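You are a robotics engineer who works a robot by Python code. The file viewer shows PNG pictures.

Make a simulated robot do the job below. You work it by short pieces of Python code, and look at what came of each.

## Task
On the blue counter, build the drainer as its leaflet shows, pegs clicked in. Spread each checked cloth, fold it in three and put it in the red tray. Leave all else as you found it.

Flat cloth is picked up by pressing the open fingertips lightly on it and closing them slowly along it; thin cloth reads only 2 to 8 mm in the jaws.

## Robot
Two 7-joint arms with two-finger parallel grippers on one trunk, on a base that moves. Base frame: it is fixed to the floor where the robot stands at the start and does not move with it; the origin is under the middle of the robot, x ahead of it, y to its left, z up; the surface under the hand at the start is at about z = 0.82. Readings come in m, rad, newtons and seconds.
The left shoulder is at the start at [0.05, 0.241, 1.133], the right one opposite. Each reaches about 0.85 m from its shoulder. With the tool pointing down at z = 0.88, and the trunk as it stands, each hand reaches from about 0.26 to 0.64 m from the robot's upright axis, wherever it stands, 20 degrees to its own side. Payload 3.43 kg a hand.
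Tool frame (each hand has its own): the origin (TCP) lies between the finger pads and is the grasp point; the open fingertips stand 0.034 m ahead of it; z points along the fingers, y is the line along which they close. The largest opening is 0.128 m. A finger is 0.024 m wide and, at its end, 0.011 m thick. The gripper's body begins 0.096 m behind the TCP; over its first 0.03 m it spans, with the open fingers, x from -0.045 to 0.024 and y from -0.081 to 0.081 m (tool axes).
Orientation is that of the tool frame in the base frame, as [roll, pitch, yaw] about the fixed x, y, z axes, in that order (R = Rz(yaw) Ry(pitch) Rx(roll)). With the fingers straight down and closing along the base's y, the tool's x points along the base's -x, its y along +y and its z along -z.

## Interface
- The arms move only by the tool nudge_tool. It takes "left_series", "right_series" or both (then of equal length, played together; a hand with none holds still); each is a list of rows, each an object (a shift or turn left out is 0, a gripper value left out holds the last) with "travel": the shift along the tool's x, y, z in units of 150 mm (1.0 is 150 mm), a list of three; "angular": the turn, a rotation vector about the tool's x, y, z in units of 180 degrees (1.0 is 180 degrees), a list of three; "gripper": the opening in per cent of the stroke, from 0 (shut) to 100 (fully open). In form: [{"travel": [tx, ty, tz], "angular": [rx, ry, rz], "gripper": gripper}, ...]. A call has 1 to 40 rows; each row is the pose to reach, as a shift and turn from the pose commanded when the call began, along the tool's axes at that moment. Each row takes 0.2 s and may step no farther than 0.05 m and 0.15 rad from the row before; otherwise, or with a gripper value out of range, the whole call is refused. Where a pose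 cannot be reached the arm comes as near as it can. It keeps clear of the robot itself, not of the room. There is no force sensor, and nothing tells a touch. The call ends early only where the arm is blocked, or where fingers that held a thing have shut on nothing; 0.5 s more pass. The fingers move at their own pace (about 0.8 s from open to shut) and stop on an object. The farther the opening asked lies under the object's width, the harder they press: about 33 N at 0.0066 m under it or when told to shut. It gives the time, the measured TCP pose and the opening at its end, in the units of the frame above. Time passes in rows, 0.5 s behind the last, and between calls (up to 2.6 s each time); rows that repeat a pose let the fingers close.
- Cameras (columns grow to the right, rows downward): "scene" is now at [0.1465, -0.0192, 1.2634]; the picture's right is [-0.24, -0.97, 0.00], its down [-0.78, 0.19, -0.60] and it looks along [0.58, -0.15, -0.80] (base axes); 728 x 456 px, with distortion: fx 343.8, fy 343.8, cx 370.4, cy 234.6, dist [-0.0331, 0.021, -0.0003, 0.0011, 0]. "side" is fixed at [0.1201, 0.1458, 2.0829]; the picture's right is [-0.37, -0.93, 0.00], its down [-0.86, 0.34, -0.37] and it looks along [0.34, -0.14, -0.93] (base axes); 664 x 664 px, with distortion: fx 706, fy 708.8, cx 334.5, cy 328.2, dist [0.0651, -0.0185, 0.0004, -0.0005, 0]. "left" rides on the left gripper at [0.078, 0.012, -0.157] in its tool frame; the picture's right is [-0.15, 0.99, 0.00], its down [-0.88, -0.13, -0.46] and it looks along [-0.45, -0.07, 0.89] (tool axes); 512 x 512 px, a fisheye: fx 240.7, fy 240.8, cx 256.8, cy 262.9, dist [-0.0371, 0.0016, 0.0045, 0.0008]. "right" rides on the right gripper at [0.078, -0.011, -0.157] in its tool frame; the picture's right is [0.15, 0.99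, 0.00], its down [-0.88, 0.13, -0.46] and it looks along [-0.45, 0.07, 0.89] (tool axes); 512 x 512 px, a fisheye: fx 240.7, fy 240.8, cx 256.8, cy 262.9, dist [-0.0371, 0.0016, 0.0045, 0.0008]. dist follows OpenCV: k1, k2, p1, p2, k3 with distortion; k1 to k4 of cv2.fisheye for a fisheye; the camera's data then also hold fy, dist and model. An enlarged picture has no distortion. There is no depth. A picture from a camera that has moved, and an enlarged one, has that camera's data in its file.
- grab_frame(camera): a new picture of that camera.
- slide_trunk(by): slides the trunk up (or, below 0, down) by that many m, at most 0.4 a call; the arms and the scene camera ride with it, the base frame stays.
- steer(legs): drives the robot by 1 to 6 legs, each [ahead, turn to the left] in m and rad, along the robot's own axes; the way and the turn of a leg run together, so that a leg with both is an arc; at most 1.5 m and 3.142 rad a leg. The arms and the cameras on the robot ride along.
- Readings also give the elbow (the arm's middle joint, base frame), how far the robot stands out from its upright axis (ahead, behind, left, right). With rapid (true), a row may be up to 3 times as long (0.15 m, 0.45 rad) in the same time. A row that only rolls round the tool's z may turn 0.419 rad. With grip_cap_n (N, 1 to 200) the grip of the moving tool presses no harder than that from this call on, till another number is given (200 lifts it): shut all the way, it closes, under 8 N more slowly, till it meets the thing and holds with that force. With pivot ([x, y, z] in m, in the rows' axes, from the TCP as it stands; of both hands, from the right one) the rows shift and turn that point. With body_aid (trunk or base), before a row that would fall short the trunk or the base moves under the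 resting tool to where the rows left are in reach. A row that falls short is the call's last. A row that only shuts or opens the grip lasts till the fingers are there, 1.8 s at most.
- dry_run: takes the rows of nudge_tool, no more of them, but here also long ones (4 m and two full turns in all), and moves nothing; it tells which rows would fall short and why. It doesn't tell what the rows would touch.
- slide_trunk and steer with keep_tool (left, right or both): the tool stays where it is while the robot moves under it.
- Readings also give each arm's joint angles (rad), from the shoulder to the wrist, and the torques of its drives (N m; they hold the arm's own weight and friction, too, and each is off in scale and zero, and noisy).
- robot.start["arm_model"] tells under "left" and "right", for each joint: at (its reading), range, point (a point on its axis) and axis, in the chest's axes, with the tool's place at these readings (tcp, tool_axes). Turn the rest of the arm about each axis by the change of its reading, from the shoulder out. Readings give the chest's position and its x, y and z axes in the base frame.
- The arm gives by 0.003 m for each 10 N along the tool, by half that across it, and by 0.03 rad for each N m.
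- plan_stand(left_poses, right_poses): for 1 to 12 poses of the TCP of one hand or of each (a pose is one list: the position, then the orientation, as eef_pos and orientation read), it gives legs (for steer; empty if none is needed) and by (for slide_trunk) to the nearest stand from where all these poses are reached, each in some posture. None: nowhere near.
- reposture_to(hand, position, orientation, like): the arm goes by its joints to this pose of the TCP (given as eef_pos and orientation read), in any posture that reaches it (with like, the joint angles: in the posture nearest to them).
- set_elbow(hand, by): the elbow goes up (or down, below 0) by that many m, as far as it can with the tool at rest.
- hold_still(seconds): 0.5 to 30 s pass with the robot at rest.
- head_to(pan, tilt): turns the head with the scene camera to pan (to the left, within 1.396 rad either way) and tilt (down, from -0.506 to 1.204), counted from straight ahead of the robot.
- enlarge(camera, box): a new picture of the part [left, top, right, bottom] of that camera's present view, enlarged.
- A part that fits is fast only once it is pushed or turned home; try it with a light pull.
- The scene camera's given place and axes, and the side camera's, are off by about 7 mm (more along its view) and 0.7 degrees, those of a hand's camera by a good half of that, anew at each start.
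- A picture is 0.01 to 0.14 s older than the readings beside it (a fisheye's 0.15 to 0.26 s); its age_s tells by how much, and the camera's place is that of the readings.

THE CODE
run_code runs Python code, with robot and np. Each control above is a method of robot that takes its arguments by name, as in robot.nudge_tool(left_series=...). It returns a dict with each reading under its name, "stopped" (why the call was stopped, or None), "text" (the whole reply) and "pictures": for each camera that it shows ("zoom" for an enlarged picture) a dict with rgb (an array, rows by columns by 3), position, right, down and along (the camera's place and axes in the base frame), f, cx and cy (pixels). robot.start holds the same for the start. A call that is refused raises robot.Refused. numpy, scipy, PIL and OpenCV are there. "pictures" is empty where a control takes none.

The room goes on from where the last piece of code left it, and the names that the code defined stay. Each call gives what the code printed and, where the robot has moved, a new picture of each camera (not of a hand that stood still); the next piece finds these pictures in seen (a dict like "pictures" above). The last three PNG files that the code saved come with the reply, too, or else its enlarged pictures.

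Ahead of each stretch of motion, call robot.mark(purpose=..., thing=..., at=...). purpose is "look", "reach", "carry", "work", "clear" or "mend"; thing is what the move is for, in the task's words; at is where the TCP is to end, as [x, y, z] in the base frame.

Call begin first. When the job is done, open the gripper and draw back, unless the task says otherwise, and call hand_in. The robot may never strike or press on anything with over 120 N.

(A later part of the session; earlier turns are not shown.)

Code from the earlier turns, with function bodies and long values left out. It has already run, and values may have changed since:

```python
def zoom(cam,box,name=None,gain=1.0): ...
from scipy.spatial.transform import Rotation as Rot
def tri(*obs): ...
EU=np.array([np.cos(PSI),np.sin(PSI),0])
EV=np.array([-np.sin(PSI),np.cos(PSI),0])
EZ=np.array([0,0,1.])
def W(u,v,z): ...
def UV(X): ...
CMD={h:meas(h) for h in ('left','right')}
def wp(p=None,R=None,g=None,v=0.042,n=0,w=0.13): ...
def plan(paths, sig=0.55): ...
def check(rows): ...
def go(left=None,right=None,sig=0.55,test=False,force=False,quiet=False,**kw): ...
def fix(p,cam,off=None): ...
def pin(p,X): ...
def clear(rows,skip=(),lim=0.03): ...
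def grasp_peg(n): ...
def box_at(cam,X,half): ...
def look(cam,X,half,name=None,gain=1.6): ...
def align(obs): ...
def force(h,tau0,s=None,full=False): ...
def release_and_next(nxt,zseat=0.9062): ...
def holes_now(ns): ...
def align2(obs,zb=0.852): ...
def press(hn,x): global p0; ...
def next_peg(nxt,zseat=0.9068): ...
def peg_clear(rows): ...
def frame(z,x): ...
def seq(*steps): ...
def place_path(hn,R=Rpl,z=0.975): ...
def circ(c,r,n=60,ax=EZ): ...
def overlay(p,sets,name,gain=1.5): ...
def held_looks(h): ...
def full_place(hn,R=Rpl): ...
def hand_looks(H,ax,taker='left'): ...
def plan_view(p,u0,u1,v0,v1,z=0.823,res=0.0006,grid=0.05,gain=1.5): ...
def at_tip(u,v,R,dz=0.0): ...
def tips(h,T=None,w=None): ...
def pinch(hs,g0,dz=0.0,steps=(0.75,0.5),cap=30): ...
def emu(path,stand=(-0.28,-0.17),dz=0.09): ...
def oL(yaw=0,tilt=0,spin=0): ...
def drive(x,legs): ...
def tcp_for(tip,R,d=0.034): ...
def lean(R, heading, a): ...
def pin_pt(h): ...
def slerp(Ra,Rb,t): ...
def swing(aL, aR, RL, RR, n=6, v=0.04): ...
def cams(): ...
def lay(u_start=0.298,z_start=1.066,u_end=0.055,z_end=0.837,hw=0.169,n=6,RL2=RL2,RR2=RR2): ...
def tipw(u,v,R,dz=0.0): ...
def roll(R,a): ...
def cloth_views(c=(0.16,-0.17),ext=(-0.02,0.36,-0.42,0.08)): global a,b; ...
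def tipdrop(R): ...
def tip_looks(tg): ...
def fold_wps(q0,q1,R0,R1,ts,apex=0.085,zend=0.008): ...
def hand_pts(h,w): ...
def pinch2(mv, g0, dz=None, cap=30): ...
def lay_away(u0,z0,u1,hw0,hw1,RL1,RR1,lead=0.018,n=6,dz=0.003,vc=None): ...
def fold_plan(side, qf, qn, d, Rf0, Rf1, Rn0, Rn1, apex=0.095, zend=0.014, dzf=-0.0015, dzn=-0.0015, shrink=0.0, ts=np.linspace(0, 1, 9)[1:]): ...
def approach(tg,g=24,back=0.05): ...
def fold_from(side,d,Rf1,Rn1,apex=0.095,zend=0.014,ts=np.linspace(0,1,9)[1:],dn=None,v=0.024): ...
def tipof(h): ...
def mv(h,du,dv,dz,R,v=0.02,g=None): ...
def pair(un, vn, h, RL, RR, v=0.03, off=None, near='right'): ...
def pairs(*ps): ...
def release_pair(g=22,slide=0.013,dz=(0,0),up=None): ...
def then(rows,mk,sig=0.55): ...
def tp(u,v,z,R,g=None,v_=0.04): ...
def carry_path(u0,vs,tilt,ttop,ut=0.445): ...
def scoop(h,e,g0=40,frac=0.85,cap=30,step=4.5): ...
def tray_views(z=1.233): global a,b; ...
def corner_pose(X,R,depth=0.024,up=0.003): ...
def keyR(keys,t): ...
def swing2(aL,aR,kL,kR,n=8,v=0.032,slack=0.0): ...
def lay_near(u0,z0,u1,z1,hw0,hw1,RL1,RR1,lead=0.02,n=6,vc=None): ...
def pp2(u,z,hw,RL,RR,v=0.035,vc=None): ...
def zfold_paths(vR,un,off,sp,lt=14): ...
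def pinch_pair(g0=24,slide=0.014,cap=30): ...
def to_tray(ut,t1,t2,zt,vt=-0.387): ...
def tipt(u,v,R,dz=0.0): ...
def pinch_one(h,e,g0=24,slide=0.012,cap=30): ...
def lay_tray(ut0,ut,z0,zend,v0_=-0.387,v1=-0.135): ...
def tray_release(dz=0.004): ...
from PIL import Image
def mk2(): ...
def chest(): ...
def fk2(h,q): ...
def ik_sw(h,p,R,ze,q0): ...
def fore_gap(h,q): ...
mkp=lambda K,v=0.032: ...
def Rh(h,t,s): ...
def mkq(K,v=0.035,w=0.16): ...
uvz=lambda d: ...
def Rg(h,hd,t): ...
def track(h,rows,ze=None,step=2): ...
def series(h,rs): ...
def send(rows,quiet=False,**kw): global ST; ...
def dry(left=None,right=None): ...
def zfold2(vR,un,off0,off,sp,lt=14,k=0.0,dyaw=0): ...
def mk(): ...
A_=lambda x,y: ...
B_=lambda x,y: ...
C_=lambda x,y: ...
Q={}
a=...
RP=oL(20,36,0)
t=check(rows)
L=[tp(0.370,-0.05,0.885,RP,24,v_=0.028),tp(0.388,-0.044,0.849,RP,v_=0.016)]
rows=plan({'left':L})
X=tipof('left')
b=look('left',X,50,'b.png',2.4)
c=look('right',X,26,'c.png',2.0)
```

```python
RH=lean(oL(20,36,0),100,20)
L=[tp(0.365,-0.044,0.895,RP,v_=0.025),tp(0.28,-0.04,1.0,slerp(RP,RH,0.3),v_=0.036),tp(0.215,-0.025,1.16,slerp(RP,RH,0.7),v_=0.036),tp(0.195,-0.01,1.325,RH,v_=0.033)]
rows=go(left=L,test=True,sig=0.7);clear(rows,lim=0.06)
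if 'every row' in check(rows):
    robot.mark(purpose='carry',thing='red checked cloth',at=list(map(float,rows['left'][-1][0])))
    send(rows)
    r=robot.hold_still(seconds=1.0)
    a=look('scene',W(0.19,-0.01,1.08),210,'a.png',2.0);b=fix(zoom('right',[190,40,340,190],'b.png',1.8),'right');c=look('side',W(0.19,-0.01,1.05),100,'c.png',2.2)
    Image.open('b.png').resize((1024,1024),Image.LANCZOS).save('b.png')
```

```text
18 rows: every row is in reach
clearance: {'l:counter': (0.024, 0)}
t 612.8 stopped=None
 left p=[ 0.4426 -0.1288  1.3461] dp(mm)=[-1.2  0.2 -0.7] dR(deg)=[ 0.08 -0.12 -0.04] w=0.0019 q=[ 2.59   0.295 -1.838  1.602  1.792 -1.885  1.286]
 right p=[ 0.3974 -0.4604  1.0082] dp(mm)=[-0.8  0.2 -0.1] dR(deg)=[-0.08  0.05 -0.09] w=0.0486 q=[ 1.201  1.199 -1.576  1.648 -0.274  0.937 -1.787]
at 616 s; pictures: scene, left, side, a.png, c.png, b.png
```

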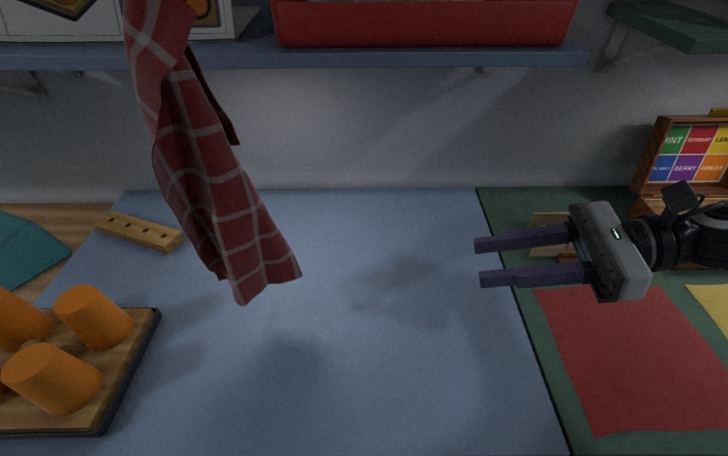

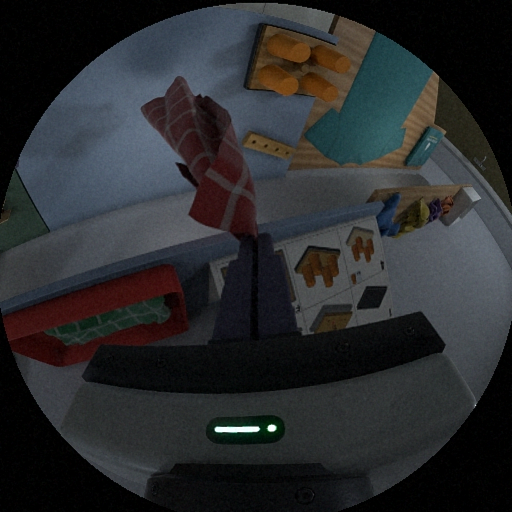

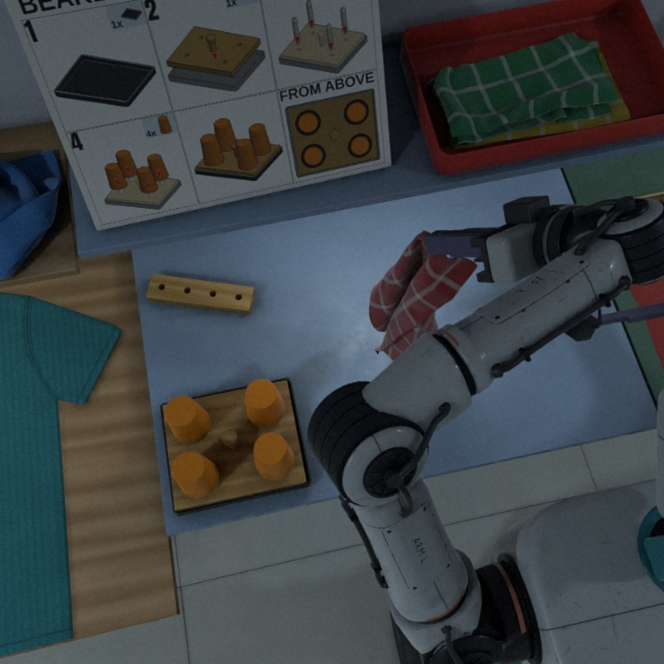

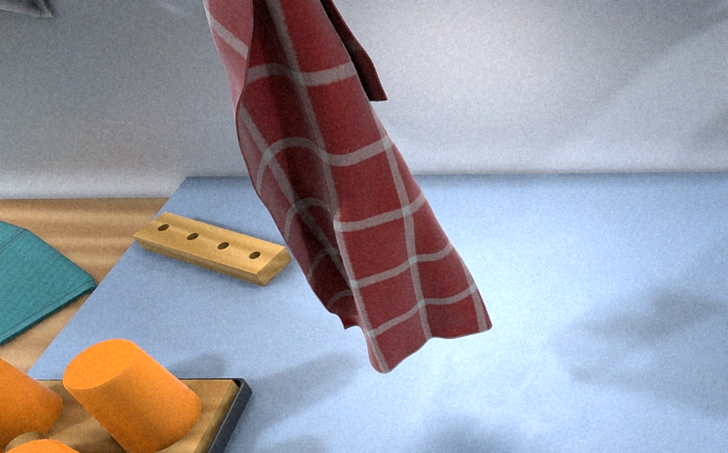

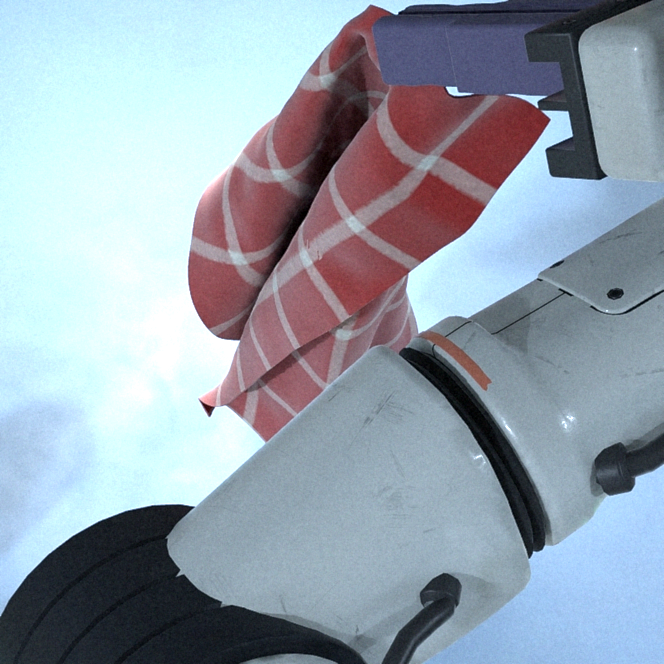

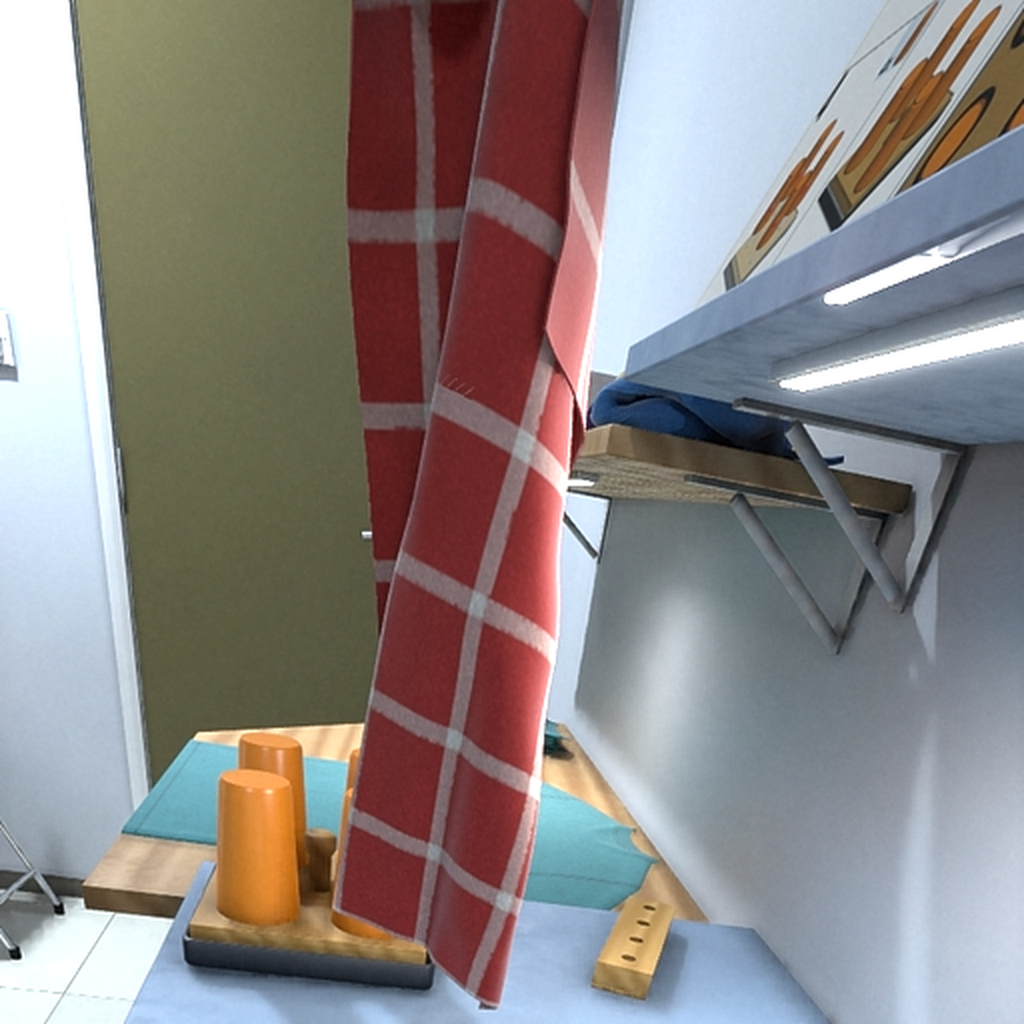

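```python
X=W(0.18,-0.02,0.93)
a=look('scene',X,62,'a.png',2.4);b=look('right',X,32,'b.png',1.9);c=fix(zoom('left',[125,65,245,185],'c.png',2.8),'left')
for n,k in (('a',1.5),('b',1.6),('c',1.8)):
    im=Image.open(n+'.png');im.resize((int(im.width*k),int(im.height*k)),Image.LANCZOS).save(n+'.png')
```

```text
at 617 s; pictures: a.png, b.png, c.png
```

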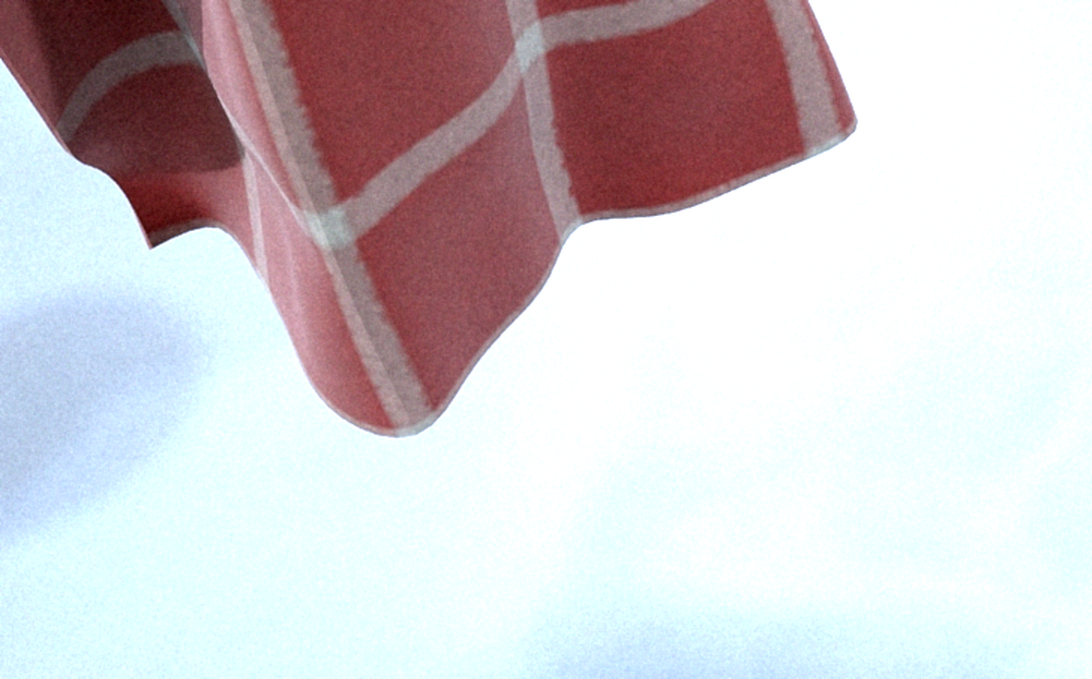

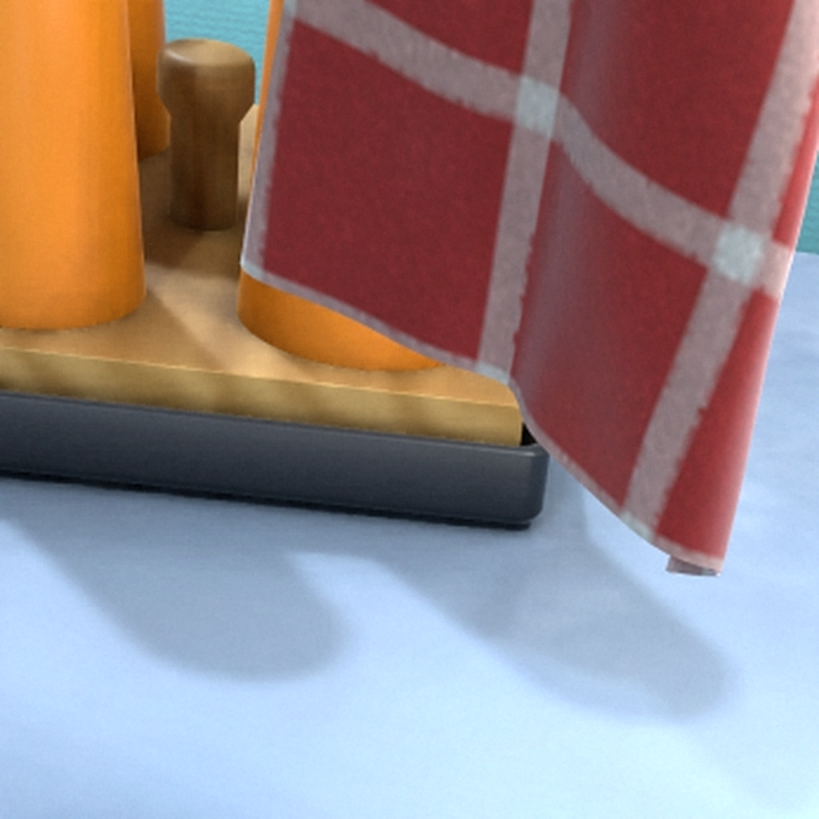

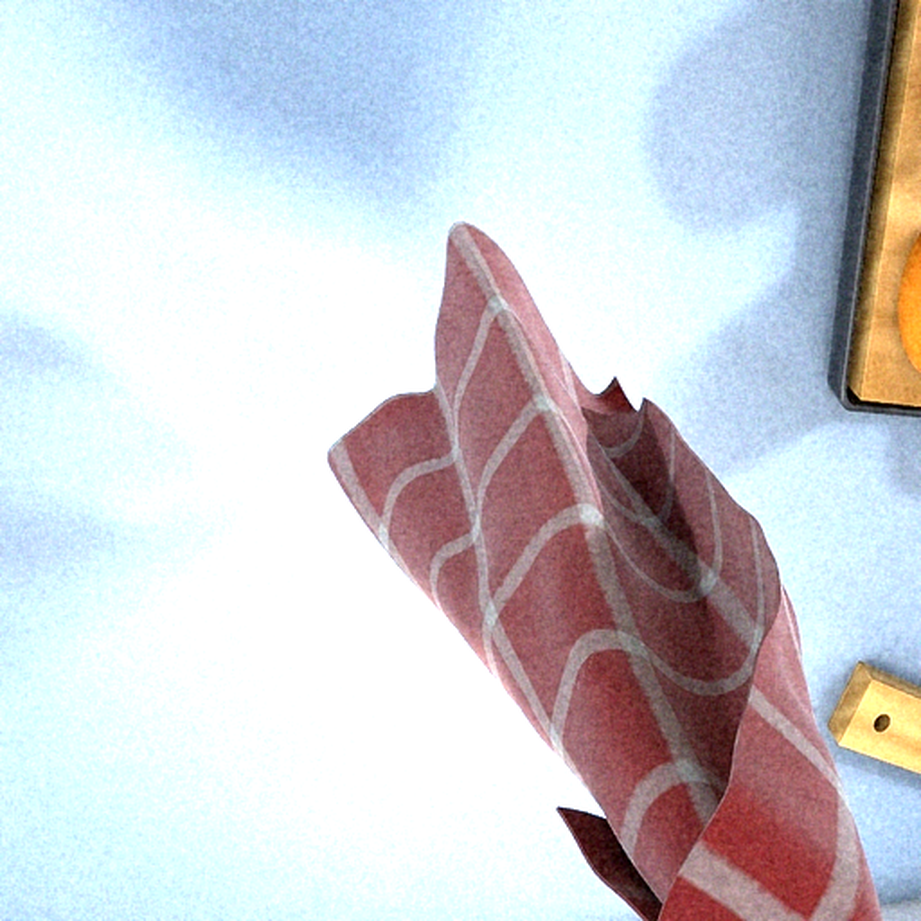

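```python
aS,bS,cS=a,b,c
pl=pin_pt('left');print('pin',UV(pl))
for nm,ob in (('E',((aS,(150/1.5,247/1.5)),(cS,(616/1.8,378/1.8)))),('E short',((aS,(215/1.5,227/1.5)),(cS,(598/1.8,394/1.8)))),('lobe n',((aS,(405/1.5,435/1.5)),(cS,(458/1.8,223/1.8)),(bS,(245/1.6,268/1.6)))),('lobe r',((aS,(822/1.5,150/1.5)),(cS,(337/1.8,446/1.8)),(bS,(640/1.6,530/1.6))))):
    X,e=tri(*ob);print(nm,np.round(UV(X),3),e,round(np.linalg.norm(X-pl),3))
X=W(0.23,-0.05,1.15)
a=look('scene',X,62,'a.png',2.6);b=look('right',X,40,'b.png',1.9);c=look('left',X,40,'c.png',3.0)
for n,k in (('a',1.5),('b',1.6),('c',1.6)):
    im=Image.open(n+'.png');im.resize((int(im.width*k),int(im.height*k)),Image.LANCZOS).save(n+'.png')
```

```text
pin [ 0.193  -0.0119  1.3279]
E [0.179 0.04  0.958] [0.0007, 0.0007] 0.374
E short [0.186 0.033 0.953] [0.0013, 0.0013] 0.378
lobe n [ 0.145 -0.01   0.954] [0.0004, 0.0015, 0.0011] 0.377
lobe r [ 0.215 -0.063  0.937] [0.0002, 0.001, 0.0012] 0.395
at 617 s; pictures: a.png, b.png, c.png
```

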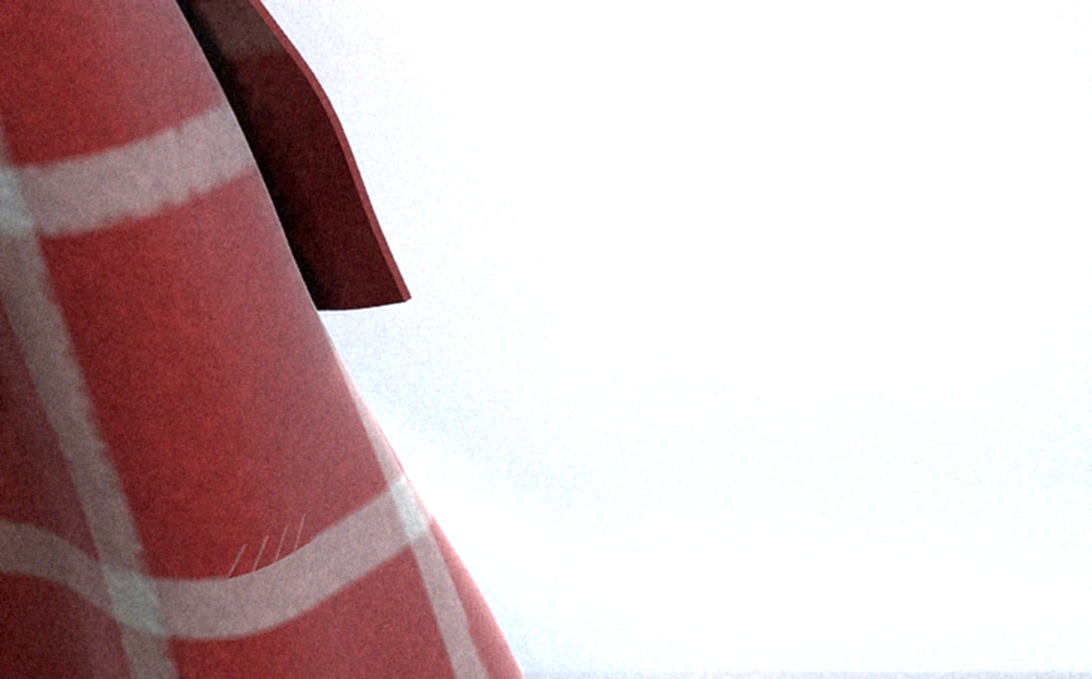

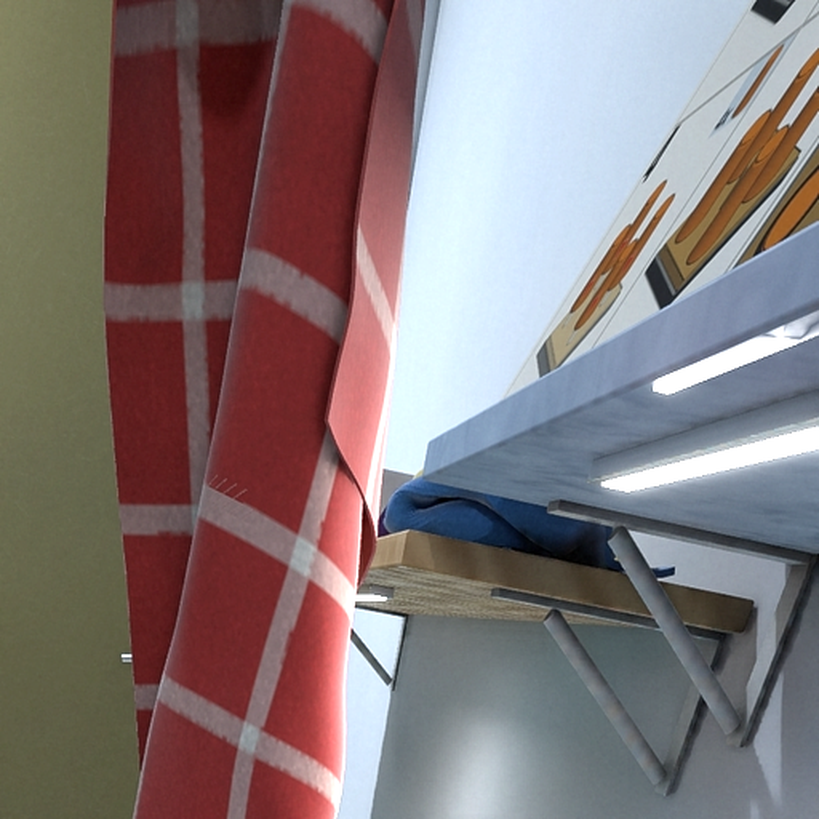

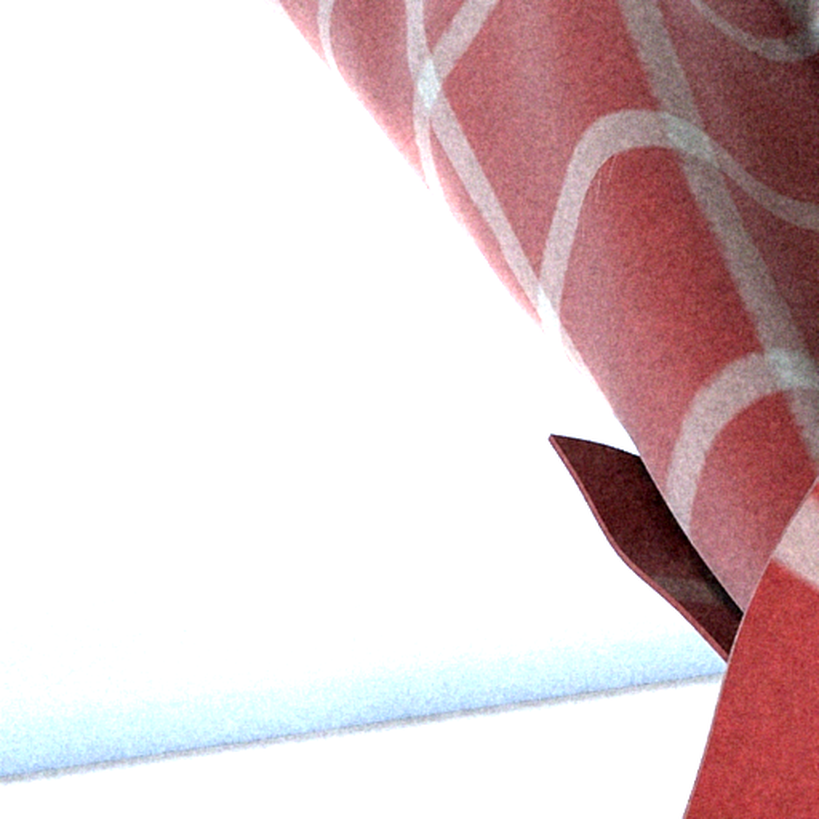

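```python
r=robot.head_to(pan=0.2,tilt=0.5);ST=r
X=W(0.17,-0.05,1.27)
a=look('scene',X,95,'a.png',2.6);b=look('side',X,60,'b.png',2.2);c=look('left',X,70,'c.png',2.8)
d=fix(zoom('right',[225,15,305,95],None),'right')
im=np.clip(np.asarray(d['rgb']).astype(float)*2,0,255).astype(np.uint8)
Image.fromarray(np.hstack([np.asarray(Image.open('c.png')),im])).save('c.png')
```

```text
at 619 s; pictures: scene, side, a.png, b.png, c.png
```

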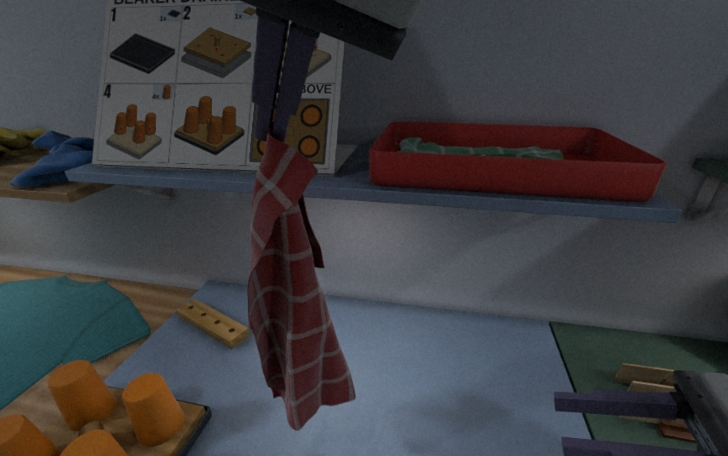

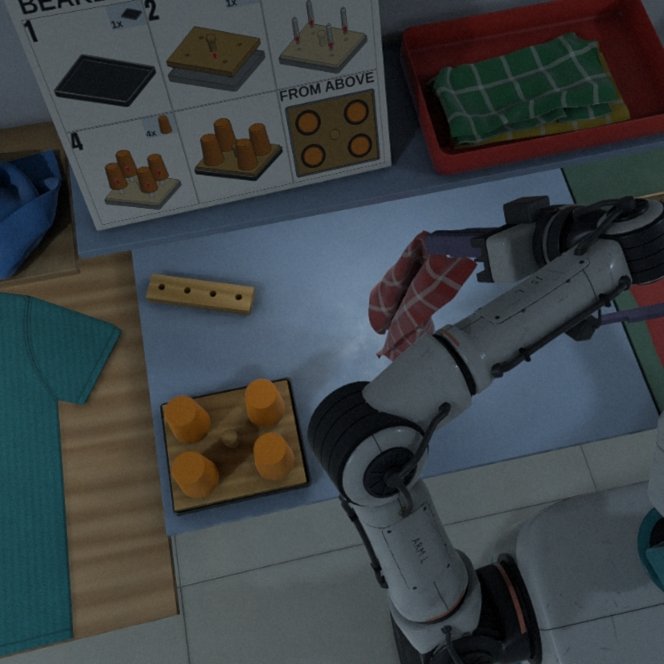

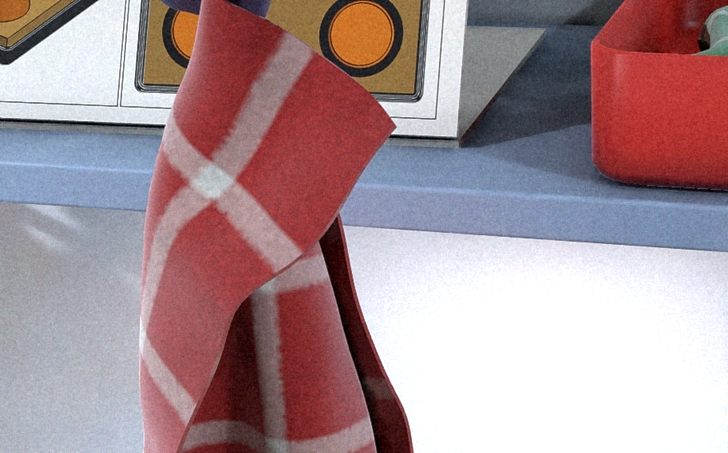

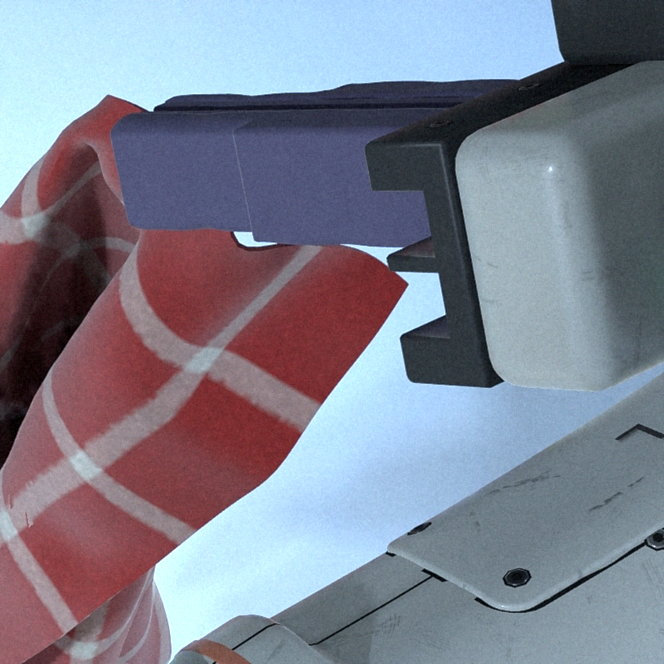

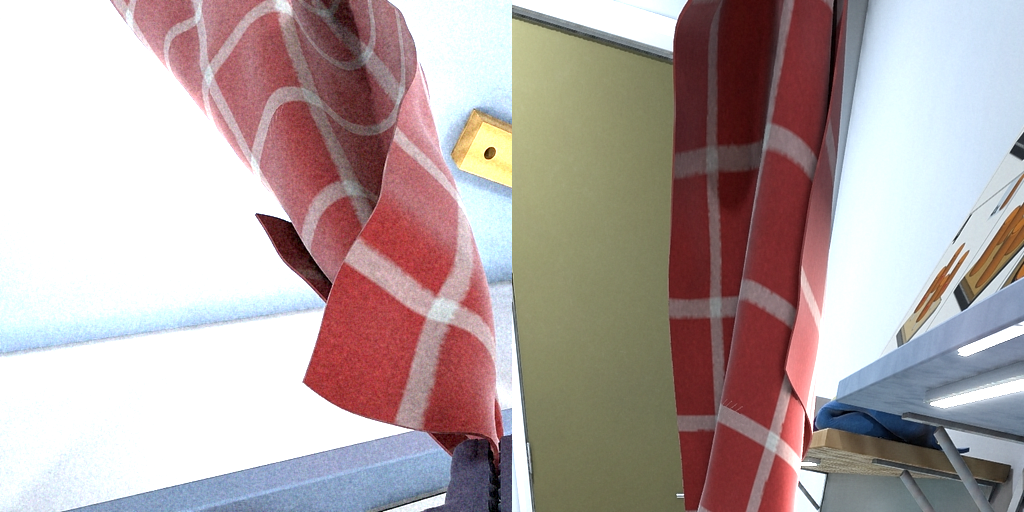

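```python
for nm,ob in (('rB',((a,(397,127)),(b,(409,285)),(c,(303,381)))),('short1',((a,(298,42)),(b,(312,245)),(c,(409,430)))),('long1',((a,(288,263)),(b,(312,414)),(c,(351,250)))),('x',((a,(210,182)),(b,(205,360)),(c,(445,310))))):
    X,e=tri(*ob);Q[nm]=X;print(nm,np.round(UV(X),4),e)
es_=Q['short1']-Q['rB'];el_=Q['long1']-Q['rB'];print(np.linalg.norm(es_),np.linalg.norm(el_))
es_/=np.linalg.norm(es_);el_/=np.linalg.norm(el_);nn=np.cross(es_,el_);nn/=np.linalg.norm(nn)
print('short',uvz(es_),'long',uvz(el_),'n',uvz(nn),'bis',uvz((es_+el_)/np.linalg.norm(es_+el_)))
```

```text
rB [ 0.1661 -0.0608  1.2973] [0.0011, 0.0007, 0.0016]
short1 [ 0.1724 -0.0373  1.3144] [0.0016, 0.0008, 0.0021]
long1 [ 0.151  -0.0385  1.2693] [0.0009, 0.0009, 0.0011]
x [ 0.1637 -0.015   1.2828] [0.0014, 0.0008, 0.0017]
0.029742394774381162 0.03885324049609194
short [0.21 0.79 0.57] long [-0.39  0.57 -0.72] n [-0.9  -0.07  0.43] bis [-0.13  0.99 -0.11]
at 619 s; pictures: none, as the robot has not moved
```

```python
an=np.radians(9);f_=np.cos(an)*es_+np.sin(an)*el_;f_/=np.linalg.norm(f_)
x_=el_-(el_@f_)*f_;x_/=np.linalg.norm(x_);RG=np.stack([x_,np.cross(f_,x_),f_],1)
hd=np.degrees(np.arctan2(f_@EV,f_@EU));tl_=np.degrees(np.arccos(-f_[2]));Rb=oL(hd,tl_,0);sp_=np.degrees(Rot.from_matrix(Rb.T@RG).as_rotvec()[2]);print(hd,tl_,sp_)
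pG=Q['rB']+0.021*f_+0.005*x_-0.034*f_
T=[tp(0.16,-0.29,1.07,oL(83,84,225),32),tp(0.145,-0.24,1.14,oL(82,96,275)),tp(0.145,-0.18,1.205,oL(80,108,325)),wp(pG-0.06*f_,RG)]
for w_ in T: w_['w']=0.14
rows=go(right=T,test=True);clear(rows,lim=0.06)
r2=then(rows,lambda:{'right':[wp(pG,RG,v=0.02)]});print(check(r2));clear(r2,lim=0.06)
_=track('right',r2['right'],step=4)
```

```text
80.33590949463382 117.16085242871303 28.80874835133363
29 rows: every row is in reach
clearance: {}
every row is in reach
clearance: {'b:hands': (0.025, 33)}
1 [ 1.21  1.2  -1.58  1.65 -0.26  0.94 -1.75] 0.0 [-0.1  -0.7   1.18]
5 [ 1.26  1.24 -1.63  1.79 -0.12  0.88 -1.3 ] 0.0 [-0.11 -0.7   1.19]
9 [ 1.32  1.25 -1.67  1.91  0.05  0.81 -0.87] 0.0 [-0.11 -0.7   1.19]
13 [ 1.35  1.23 -1.69  2.01  0.26  0.72 -0.5 ] 0.0 [-0.1  -0.7   1.19]
17 [ 1.36  1.14 -1.69  2.06  0.52  0.66 -0.17] 0.0 [-0.08 -0.69  1.19]
21 [ 1.36  1.03 -1.66  2.1   0.8   0.6   0.1 ] 0.0 [-0.05 -0.67  1.18]
25 [ 1.41  0.87 -1.66  2.06  1.02  0.59  0.46] 0.0 [-0.01 -0.64  1.19]
29 [ 1.41  0.75 -1.62  2.03  1.22  0.57  0.7 ] 0.0 [ 0.02 -0.61  1.18]
33 [ 1.41  0.59 -1.54  1.96  1.36  0.48  0.58] 0.0 [ 0.05 -0.57  1.18]
34 [ 1.41  0.58 -1.53  1.95  1.37  0.47  0.57] 0.0 [ 0.05 -0.57  1.18]
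at 619 s; pictures: scene, side
```

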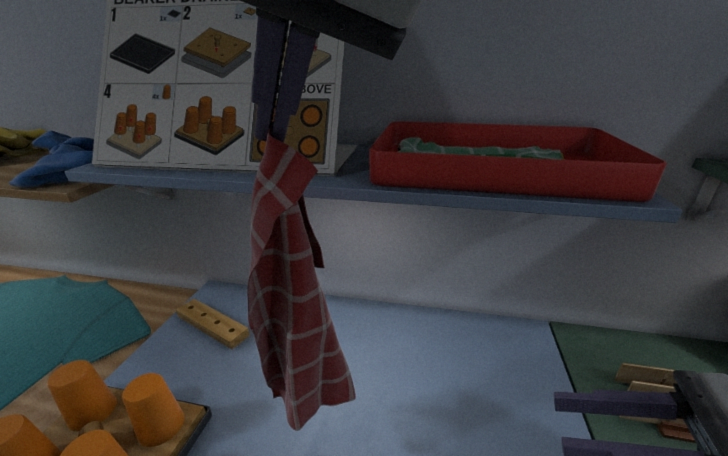

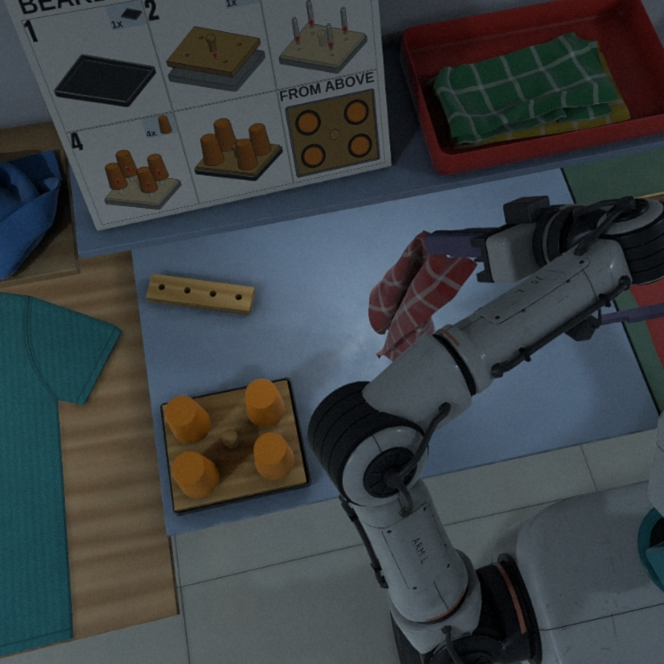

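```python
robot.mark(purpose='reach',thing='red checked cloth',at=list(map(float,pG)))
send(rows)
a=look('scene',Q['rB'],70,None,2.4);c=look('right',Q['rB'],48,None,2.0)
overlay(a,[tips('right',(pG,RG)),[Q['rB']]],'a.png',2.6);overlay(c,[tips('right',(pG,RG)),[Q['rB']]],'c.png',2.0)
```

```text
t 624.8 stopped=None
 left p=[ 0.443  -0.1291  1.3459] dp(mm)=[-0.8 -0.1 -0.9] dR(deg)=[-0.02 -0.11 -0.11] w=0.0019 q=[ 2.588  0.295 -1.836  1.602  1.791 -1.885  1.288]
 right p=[ 0.4018 -0.2214  1.2599] dp(mm)=[-0.2  0.6 -0.2] dR(deg)=[-0.08  0.03  0.02] w=0.0407 q=[ 1.412  0.749 -1.627  2.032  1.22   0.576  0.696]
at 625 s; pictures: scene, right, side, a.png, c.png
```

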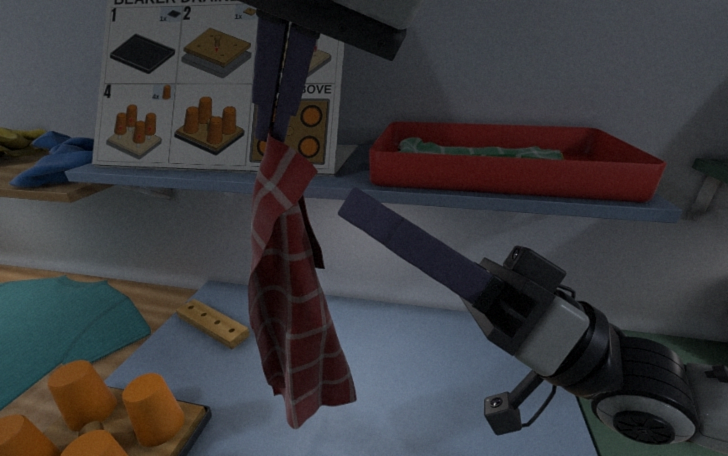

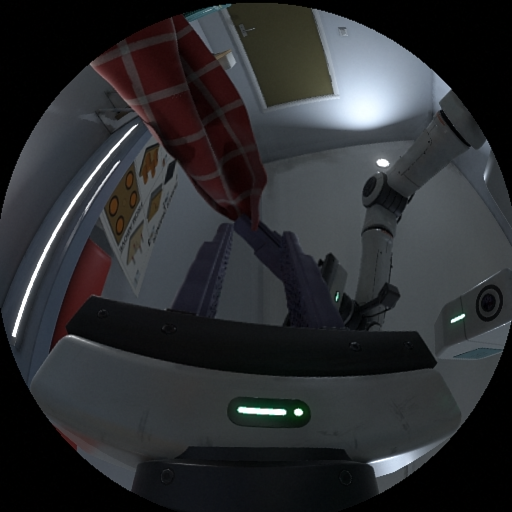

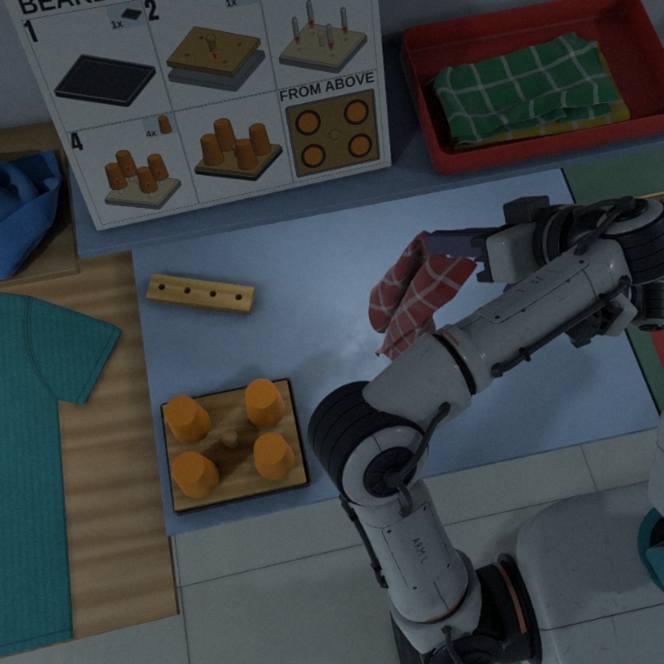

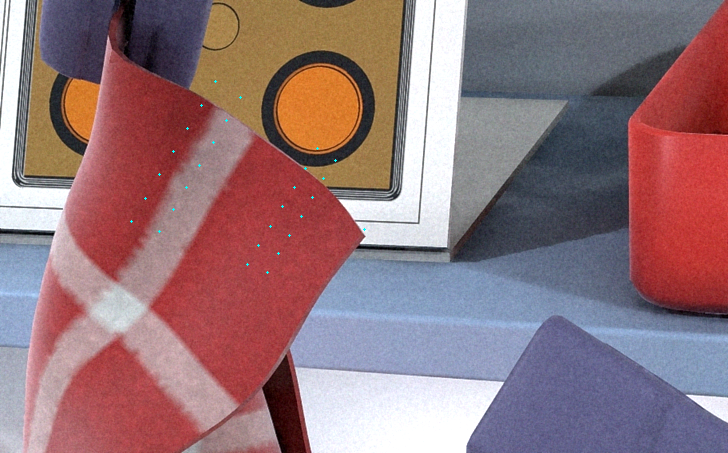

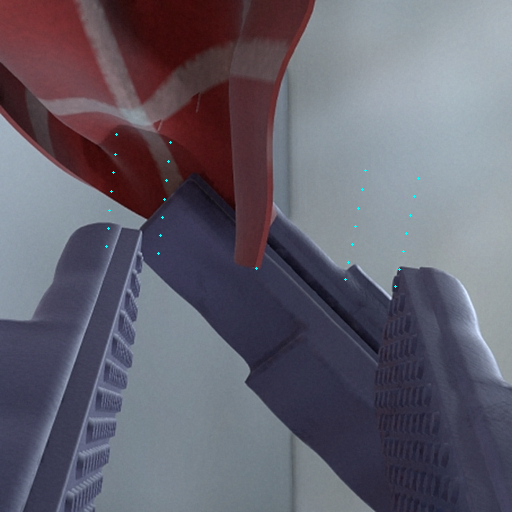

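```python
rows=plan({'right':[wp(pG,RG,26,v=0.022)]});rows['right']+=[(pG,RG,0)]*2
robot.mark(purpose='reach',thing='red checked cloth',at=list(map(float,pG)))
send(rows,grip_cap_n=30)
a=look('scene',Q['rB'],70,'a.png',2.6)
```

```text
t 627.1 stopped=None
 left p=[ 0.443  -0.1291  1.346 ] dp(mm)=[-0.8 -0.1 -0.8] dR(deg)=[-0.02 -0.11 -0.11] w=0.0019 q=[ 2.59   0.295 -1.836  1.599  1.792 -1.887  1.285]
 right p=[ 0.4193 -0.1713  1.2877] dp(mm)=[0.2 0.1 0.2] dR(deg)=[-0.07  0.12  0.04] w=0.0019 q=[ 1.424  0.576 -1.541  1.948  1.375  0.476  0.574]
at 627 s; pictures: scene, right, side, a.png
```

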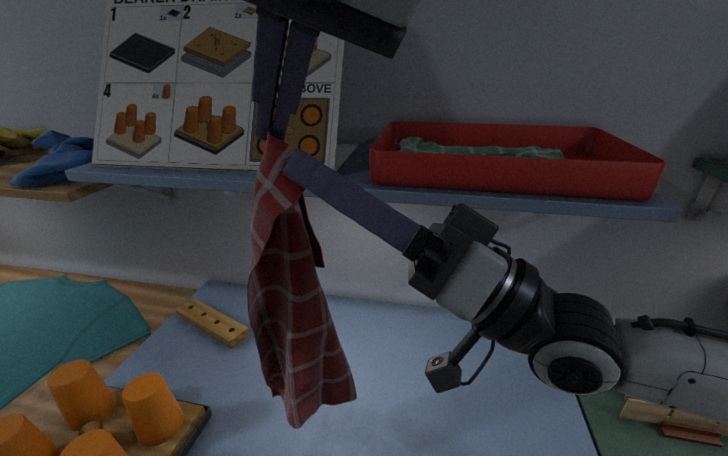

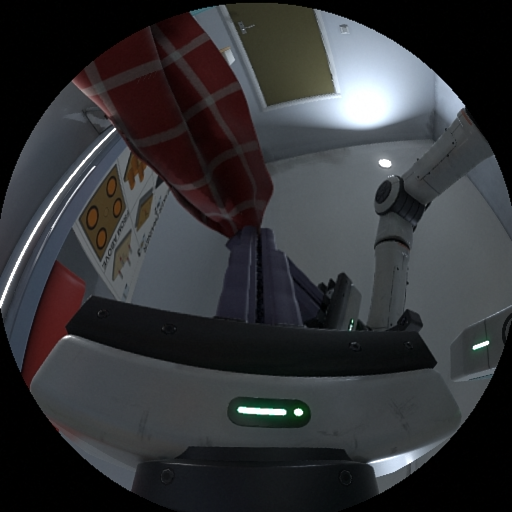

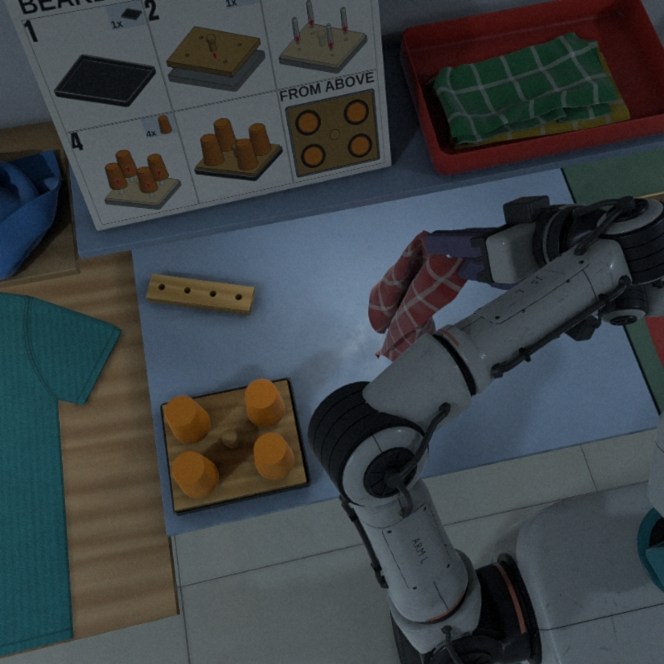

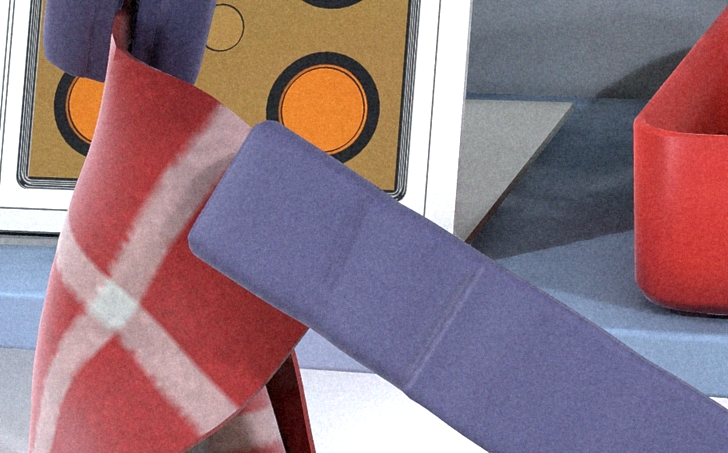

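```python
def Rv(h,lu,lv): return lean(oL(h,0,180),np.degrees(np.arctan2(lv,lu)),np.hypot(lu,lv))
p,R=CMD['left'];pr_=UV(pin_pt('right'))
r0={'left':[(p+0.002*EV,R,22),(p+0.006*EV+0.004*EZ,R,22)],'right':[(*CMD['right'],None)]*2}
KR=[(pr_[0],pr_[1]-0.012,pr_[2]+0.002,RG),(0.175,-0.10,1.315,oL(81,102,27)),(0.185,-0.17,1.35,Rh(-104,-70,25)),(0.19,-0.23,1.38,Rv(-108,-10,42))]
L=[tp(0.19,0.025,1.365,slerp(R,oL(10,36,0),0.4)),tp(0.17,0.075,1.33,oL(-12,38,0),34),tp(0.14,0.06,1.20,oL(-45,55,0)),tp(0.135,-0.02,1.07,oL(-66,76,0))]
for w_ in L: w_['w']=0.14
r1=then(r0,lambda:{'left':L,'right':mkq(KR,0.035,0.14)})
print(len(r1['left']),check(r1));clear(r1,lim=0.06)
_=track('right',r1['right'],step=4)
```

```text
18 every row is in reach
clearance: {'l:GNR': (0.058, 17), 'b:hands': (0.015, 0)}
1 [ 1.42  0.58 -1.54  1.95  1.38  0.48  0.57] 0.0 [ 0.05 -0.57  1.18]
5 [ 1.5   0.66 -1.57  1.99  1.33  0.44  0.68] 0.0 [ 0.04 -0.59  1.2 ]
9 [ 2.1   0.8  -1.98  1.98  0.97  0.43  1.39] 0.001 [-0.02 -0.62  1.33]
13 [ 2.7   0.58 -2.5   1.66  0.52  0.91  2.15] 0.0 [-0.09 -0.57  1.46]
17 [ 2.6   0.25 -2.56  0.94  0.29  1.68  2.34] 0.0 [-0.05 -0.48  1.47]
18 [ 2.58  0.23 -2.56  0.87  0.28  1.74  2.35] 0.0 [-0.04 -0.47  1.47]
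at 627 s; pictures: scene, side
```

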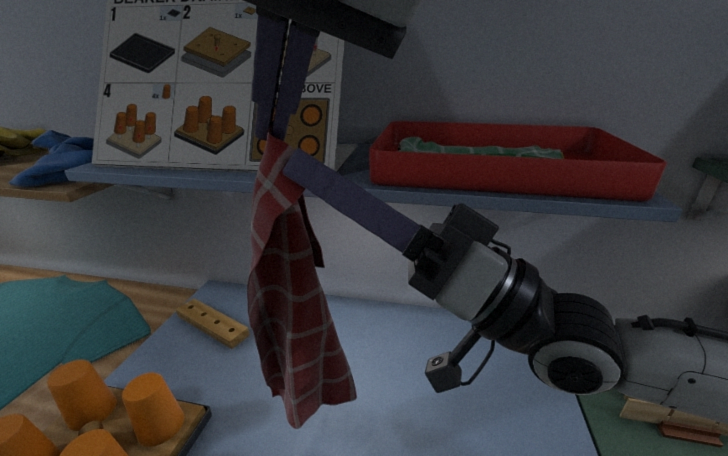

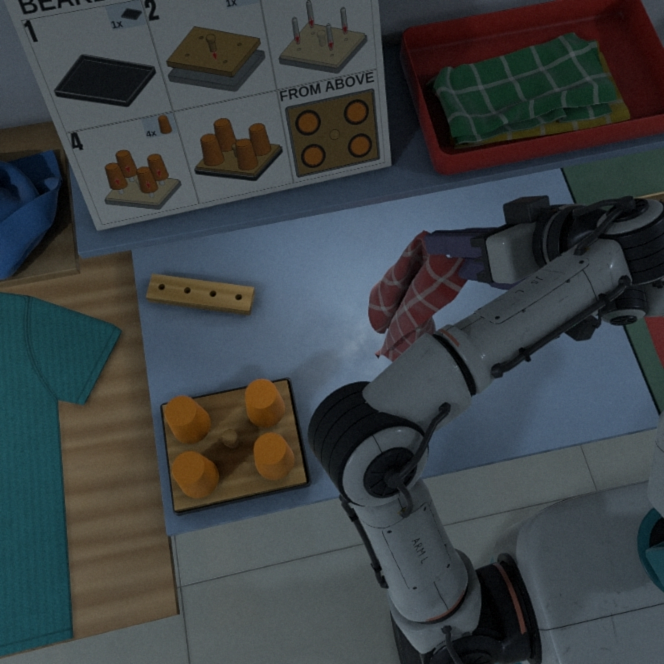

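```python
r0={'left':[(p,R,18),(p+0.005*EV+0.004*EZ,R,20)],'right':[(*CMD['right'],None)]*2}
r1=then(r0,lambda:{'left':L,'right':mkq(KR,0.03,0.12)})
t=check(r1);print(len(r1['left']),t);clear(r1,lim=0.06)
if 'every row' in t:
    robot.mark(purpose='reach',thing='red checked cloth',at=list(map(float,r1['left'][-1][0])))
    send(r1)
    r=robot.head_to(pan=0.0,tilt=0.62);ST=r;print(UV(np.array(r['left_elbow'])))
    a=look('left',W(0.2,-0.23,1.0),70,'a.png',2.6);Image.open('a.png').rotate(180).resize((900,900),Image.LANCZOS).save('a.png')
    b=look('scene',W(0.2,-0.23,1.13),280,'b.png',2.2)
    c=look('side',W(0.2,-0.23,1.12),110,'c.png',2.4)
```

```text
19 every row is in reach
clearance: {'l:GNR': (0.058, 18), 'b:hands': (0.015, 0)}
t 632.0 stopped=None
 left p=[ 0.3919 -0.0905  1.0766] dp(mm)=[-0.8 -0.6 -0.7] dR(deg)=[ 0.1  -0.05  0.04] w=0.0439 q=[ 2.126  1.604 -2.452  2.232  2.861 -0.475 -1.632]
 right p=[ 0.4223 -0.3511  1.3985] dp(mm)=[-0.5  0.7 -0.5] dR(deg)=[-0.01  0.06  0.02] w=0.0019 q=[ 2.473  0.335 -2.201  0.871 -0.024  1.721  2.499]
[-0.212   0.3774  1.211 ]
at 636 s; pictures: scene, right, left, side, a.png, b.png, c.png
```

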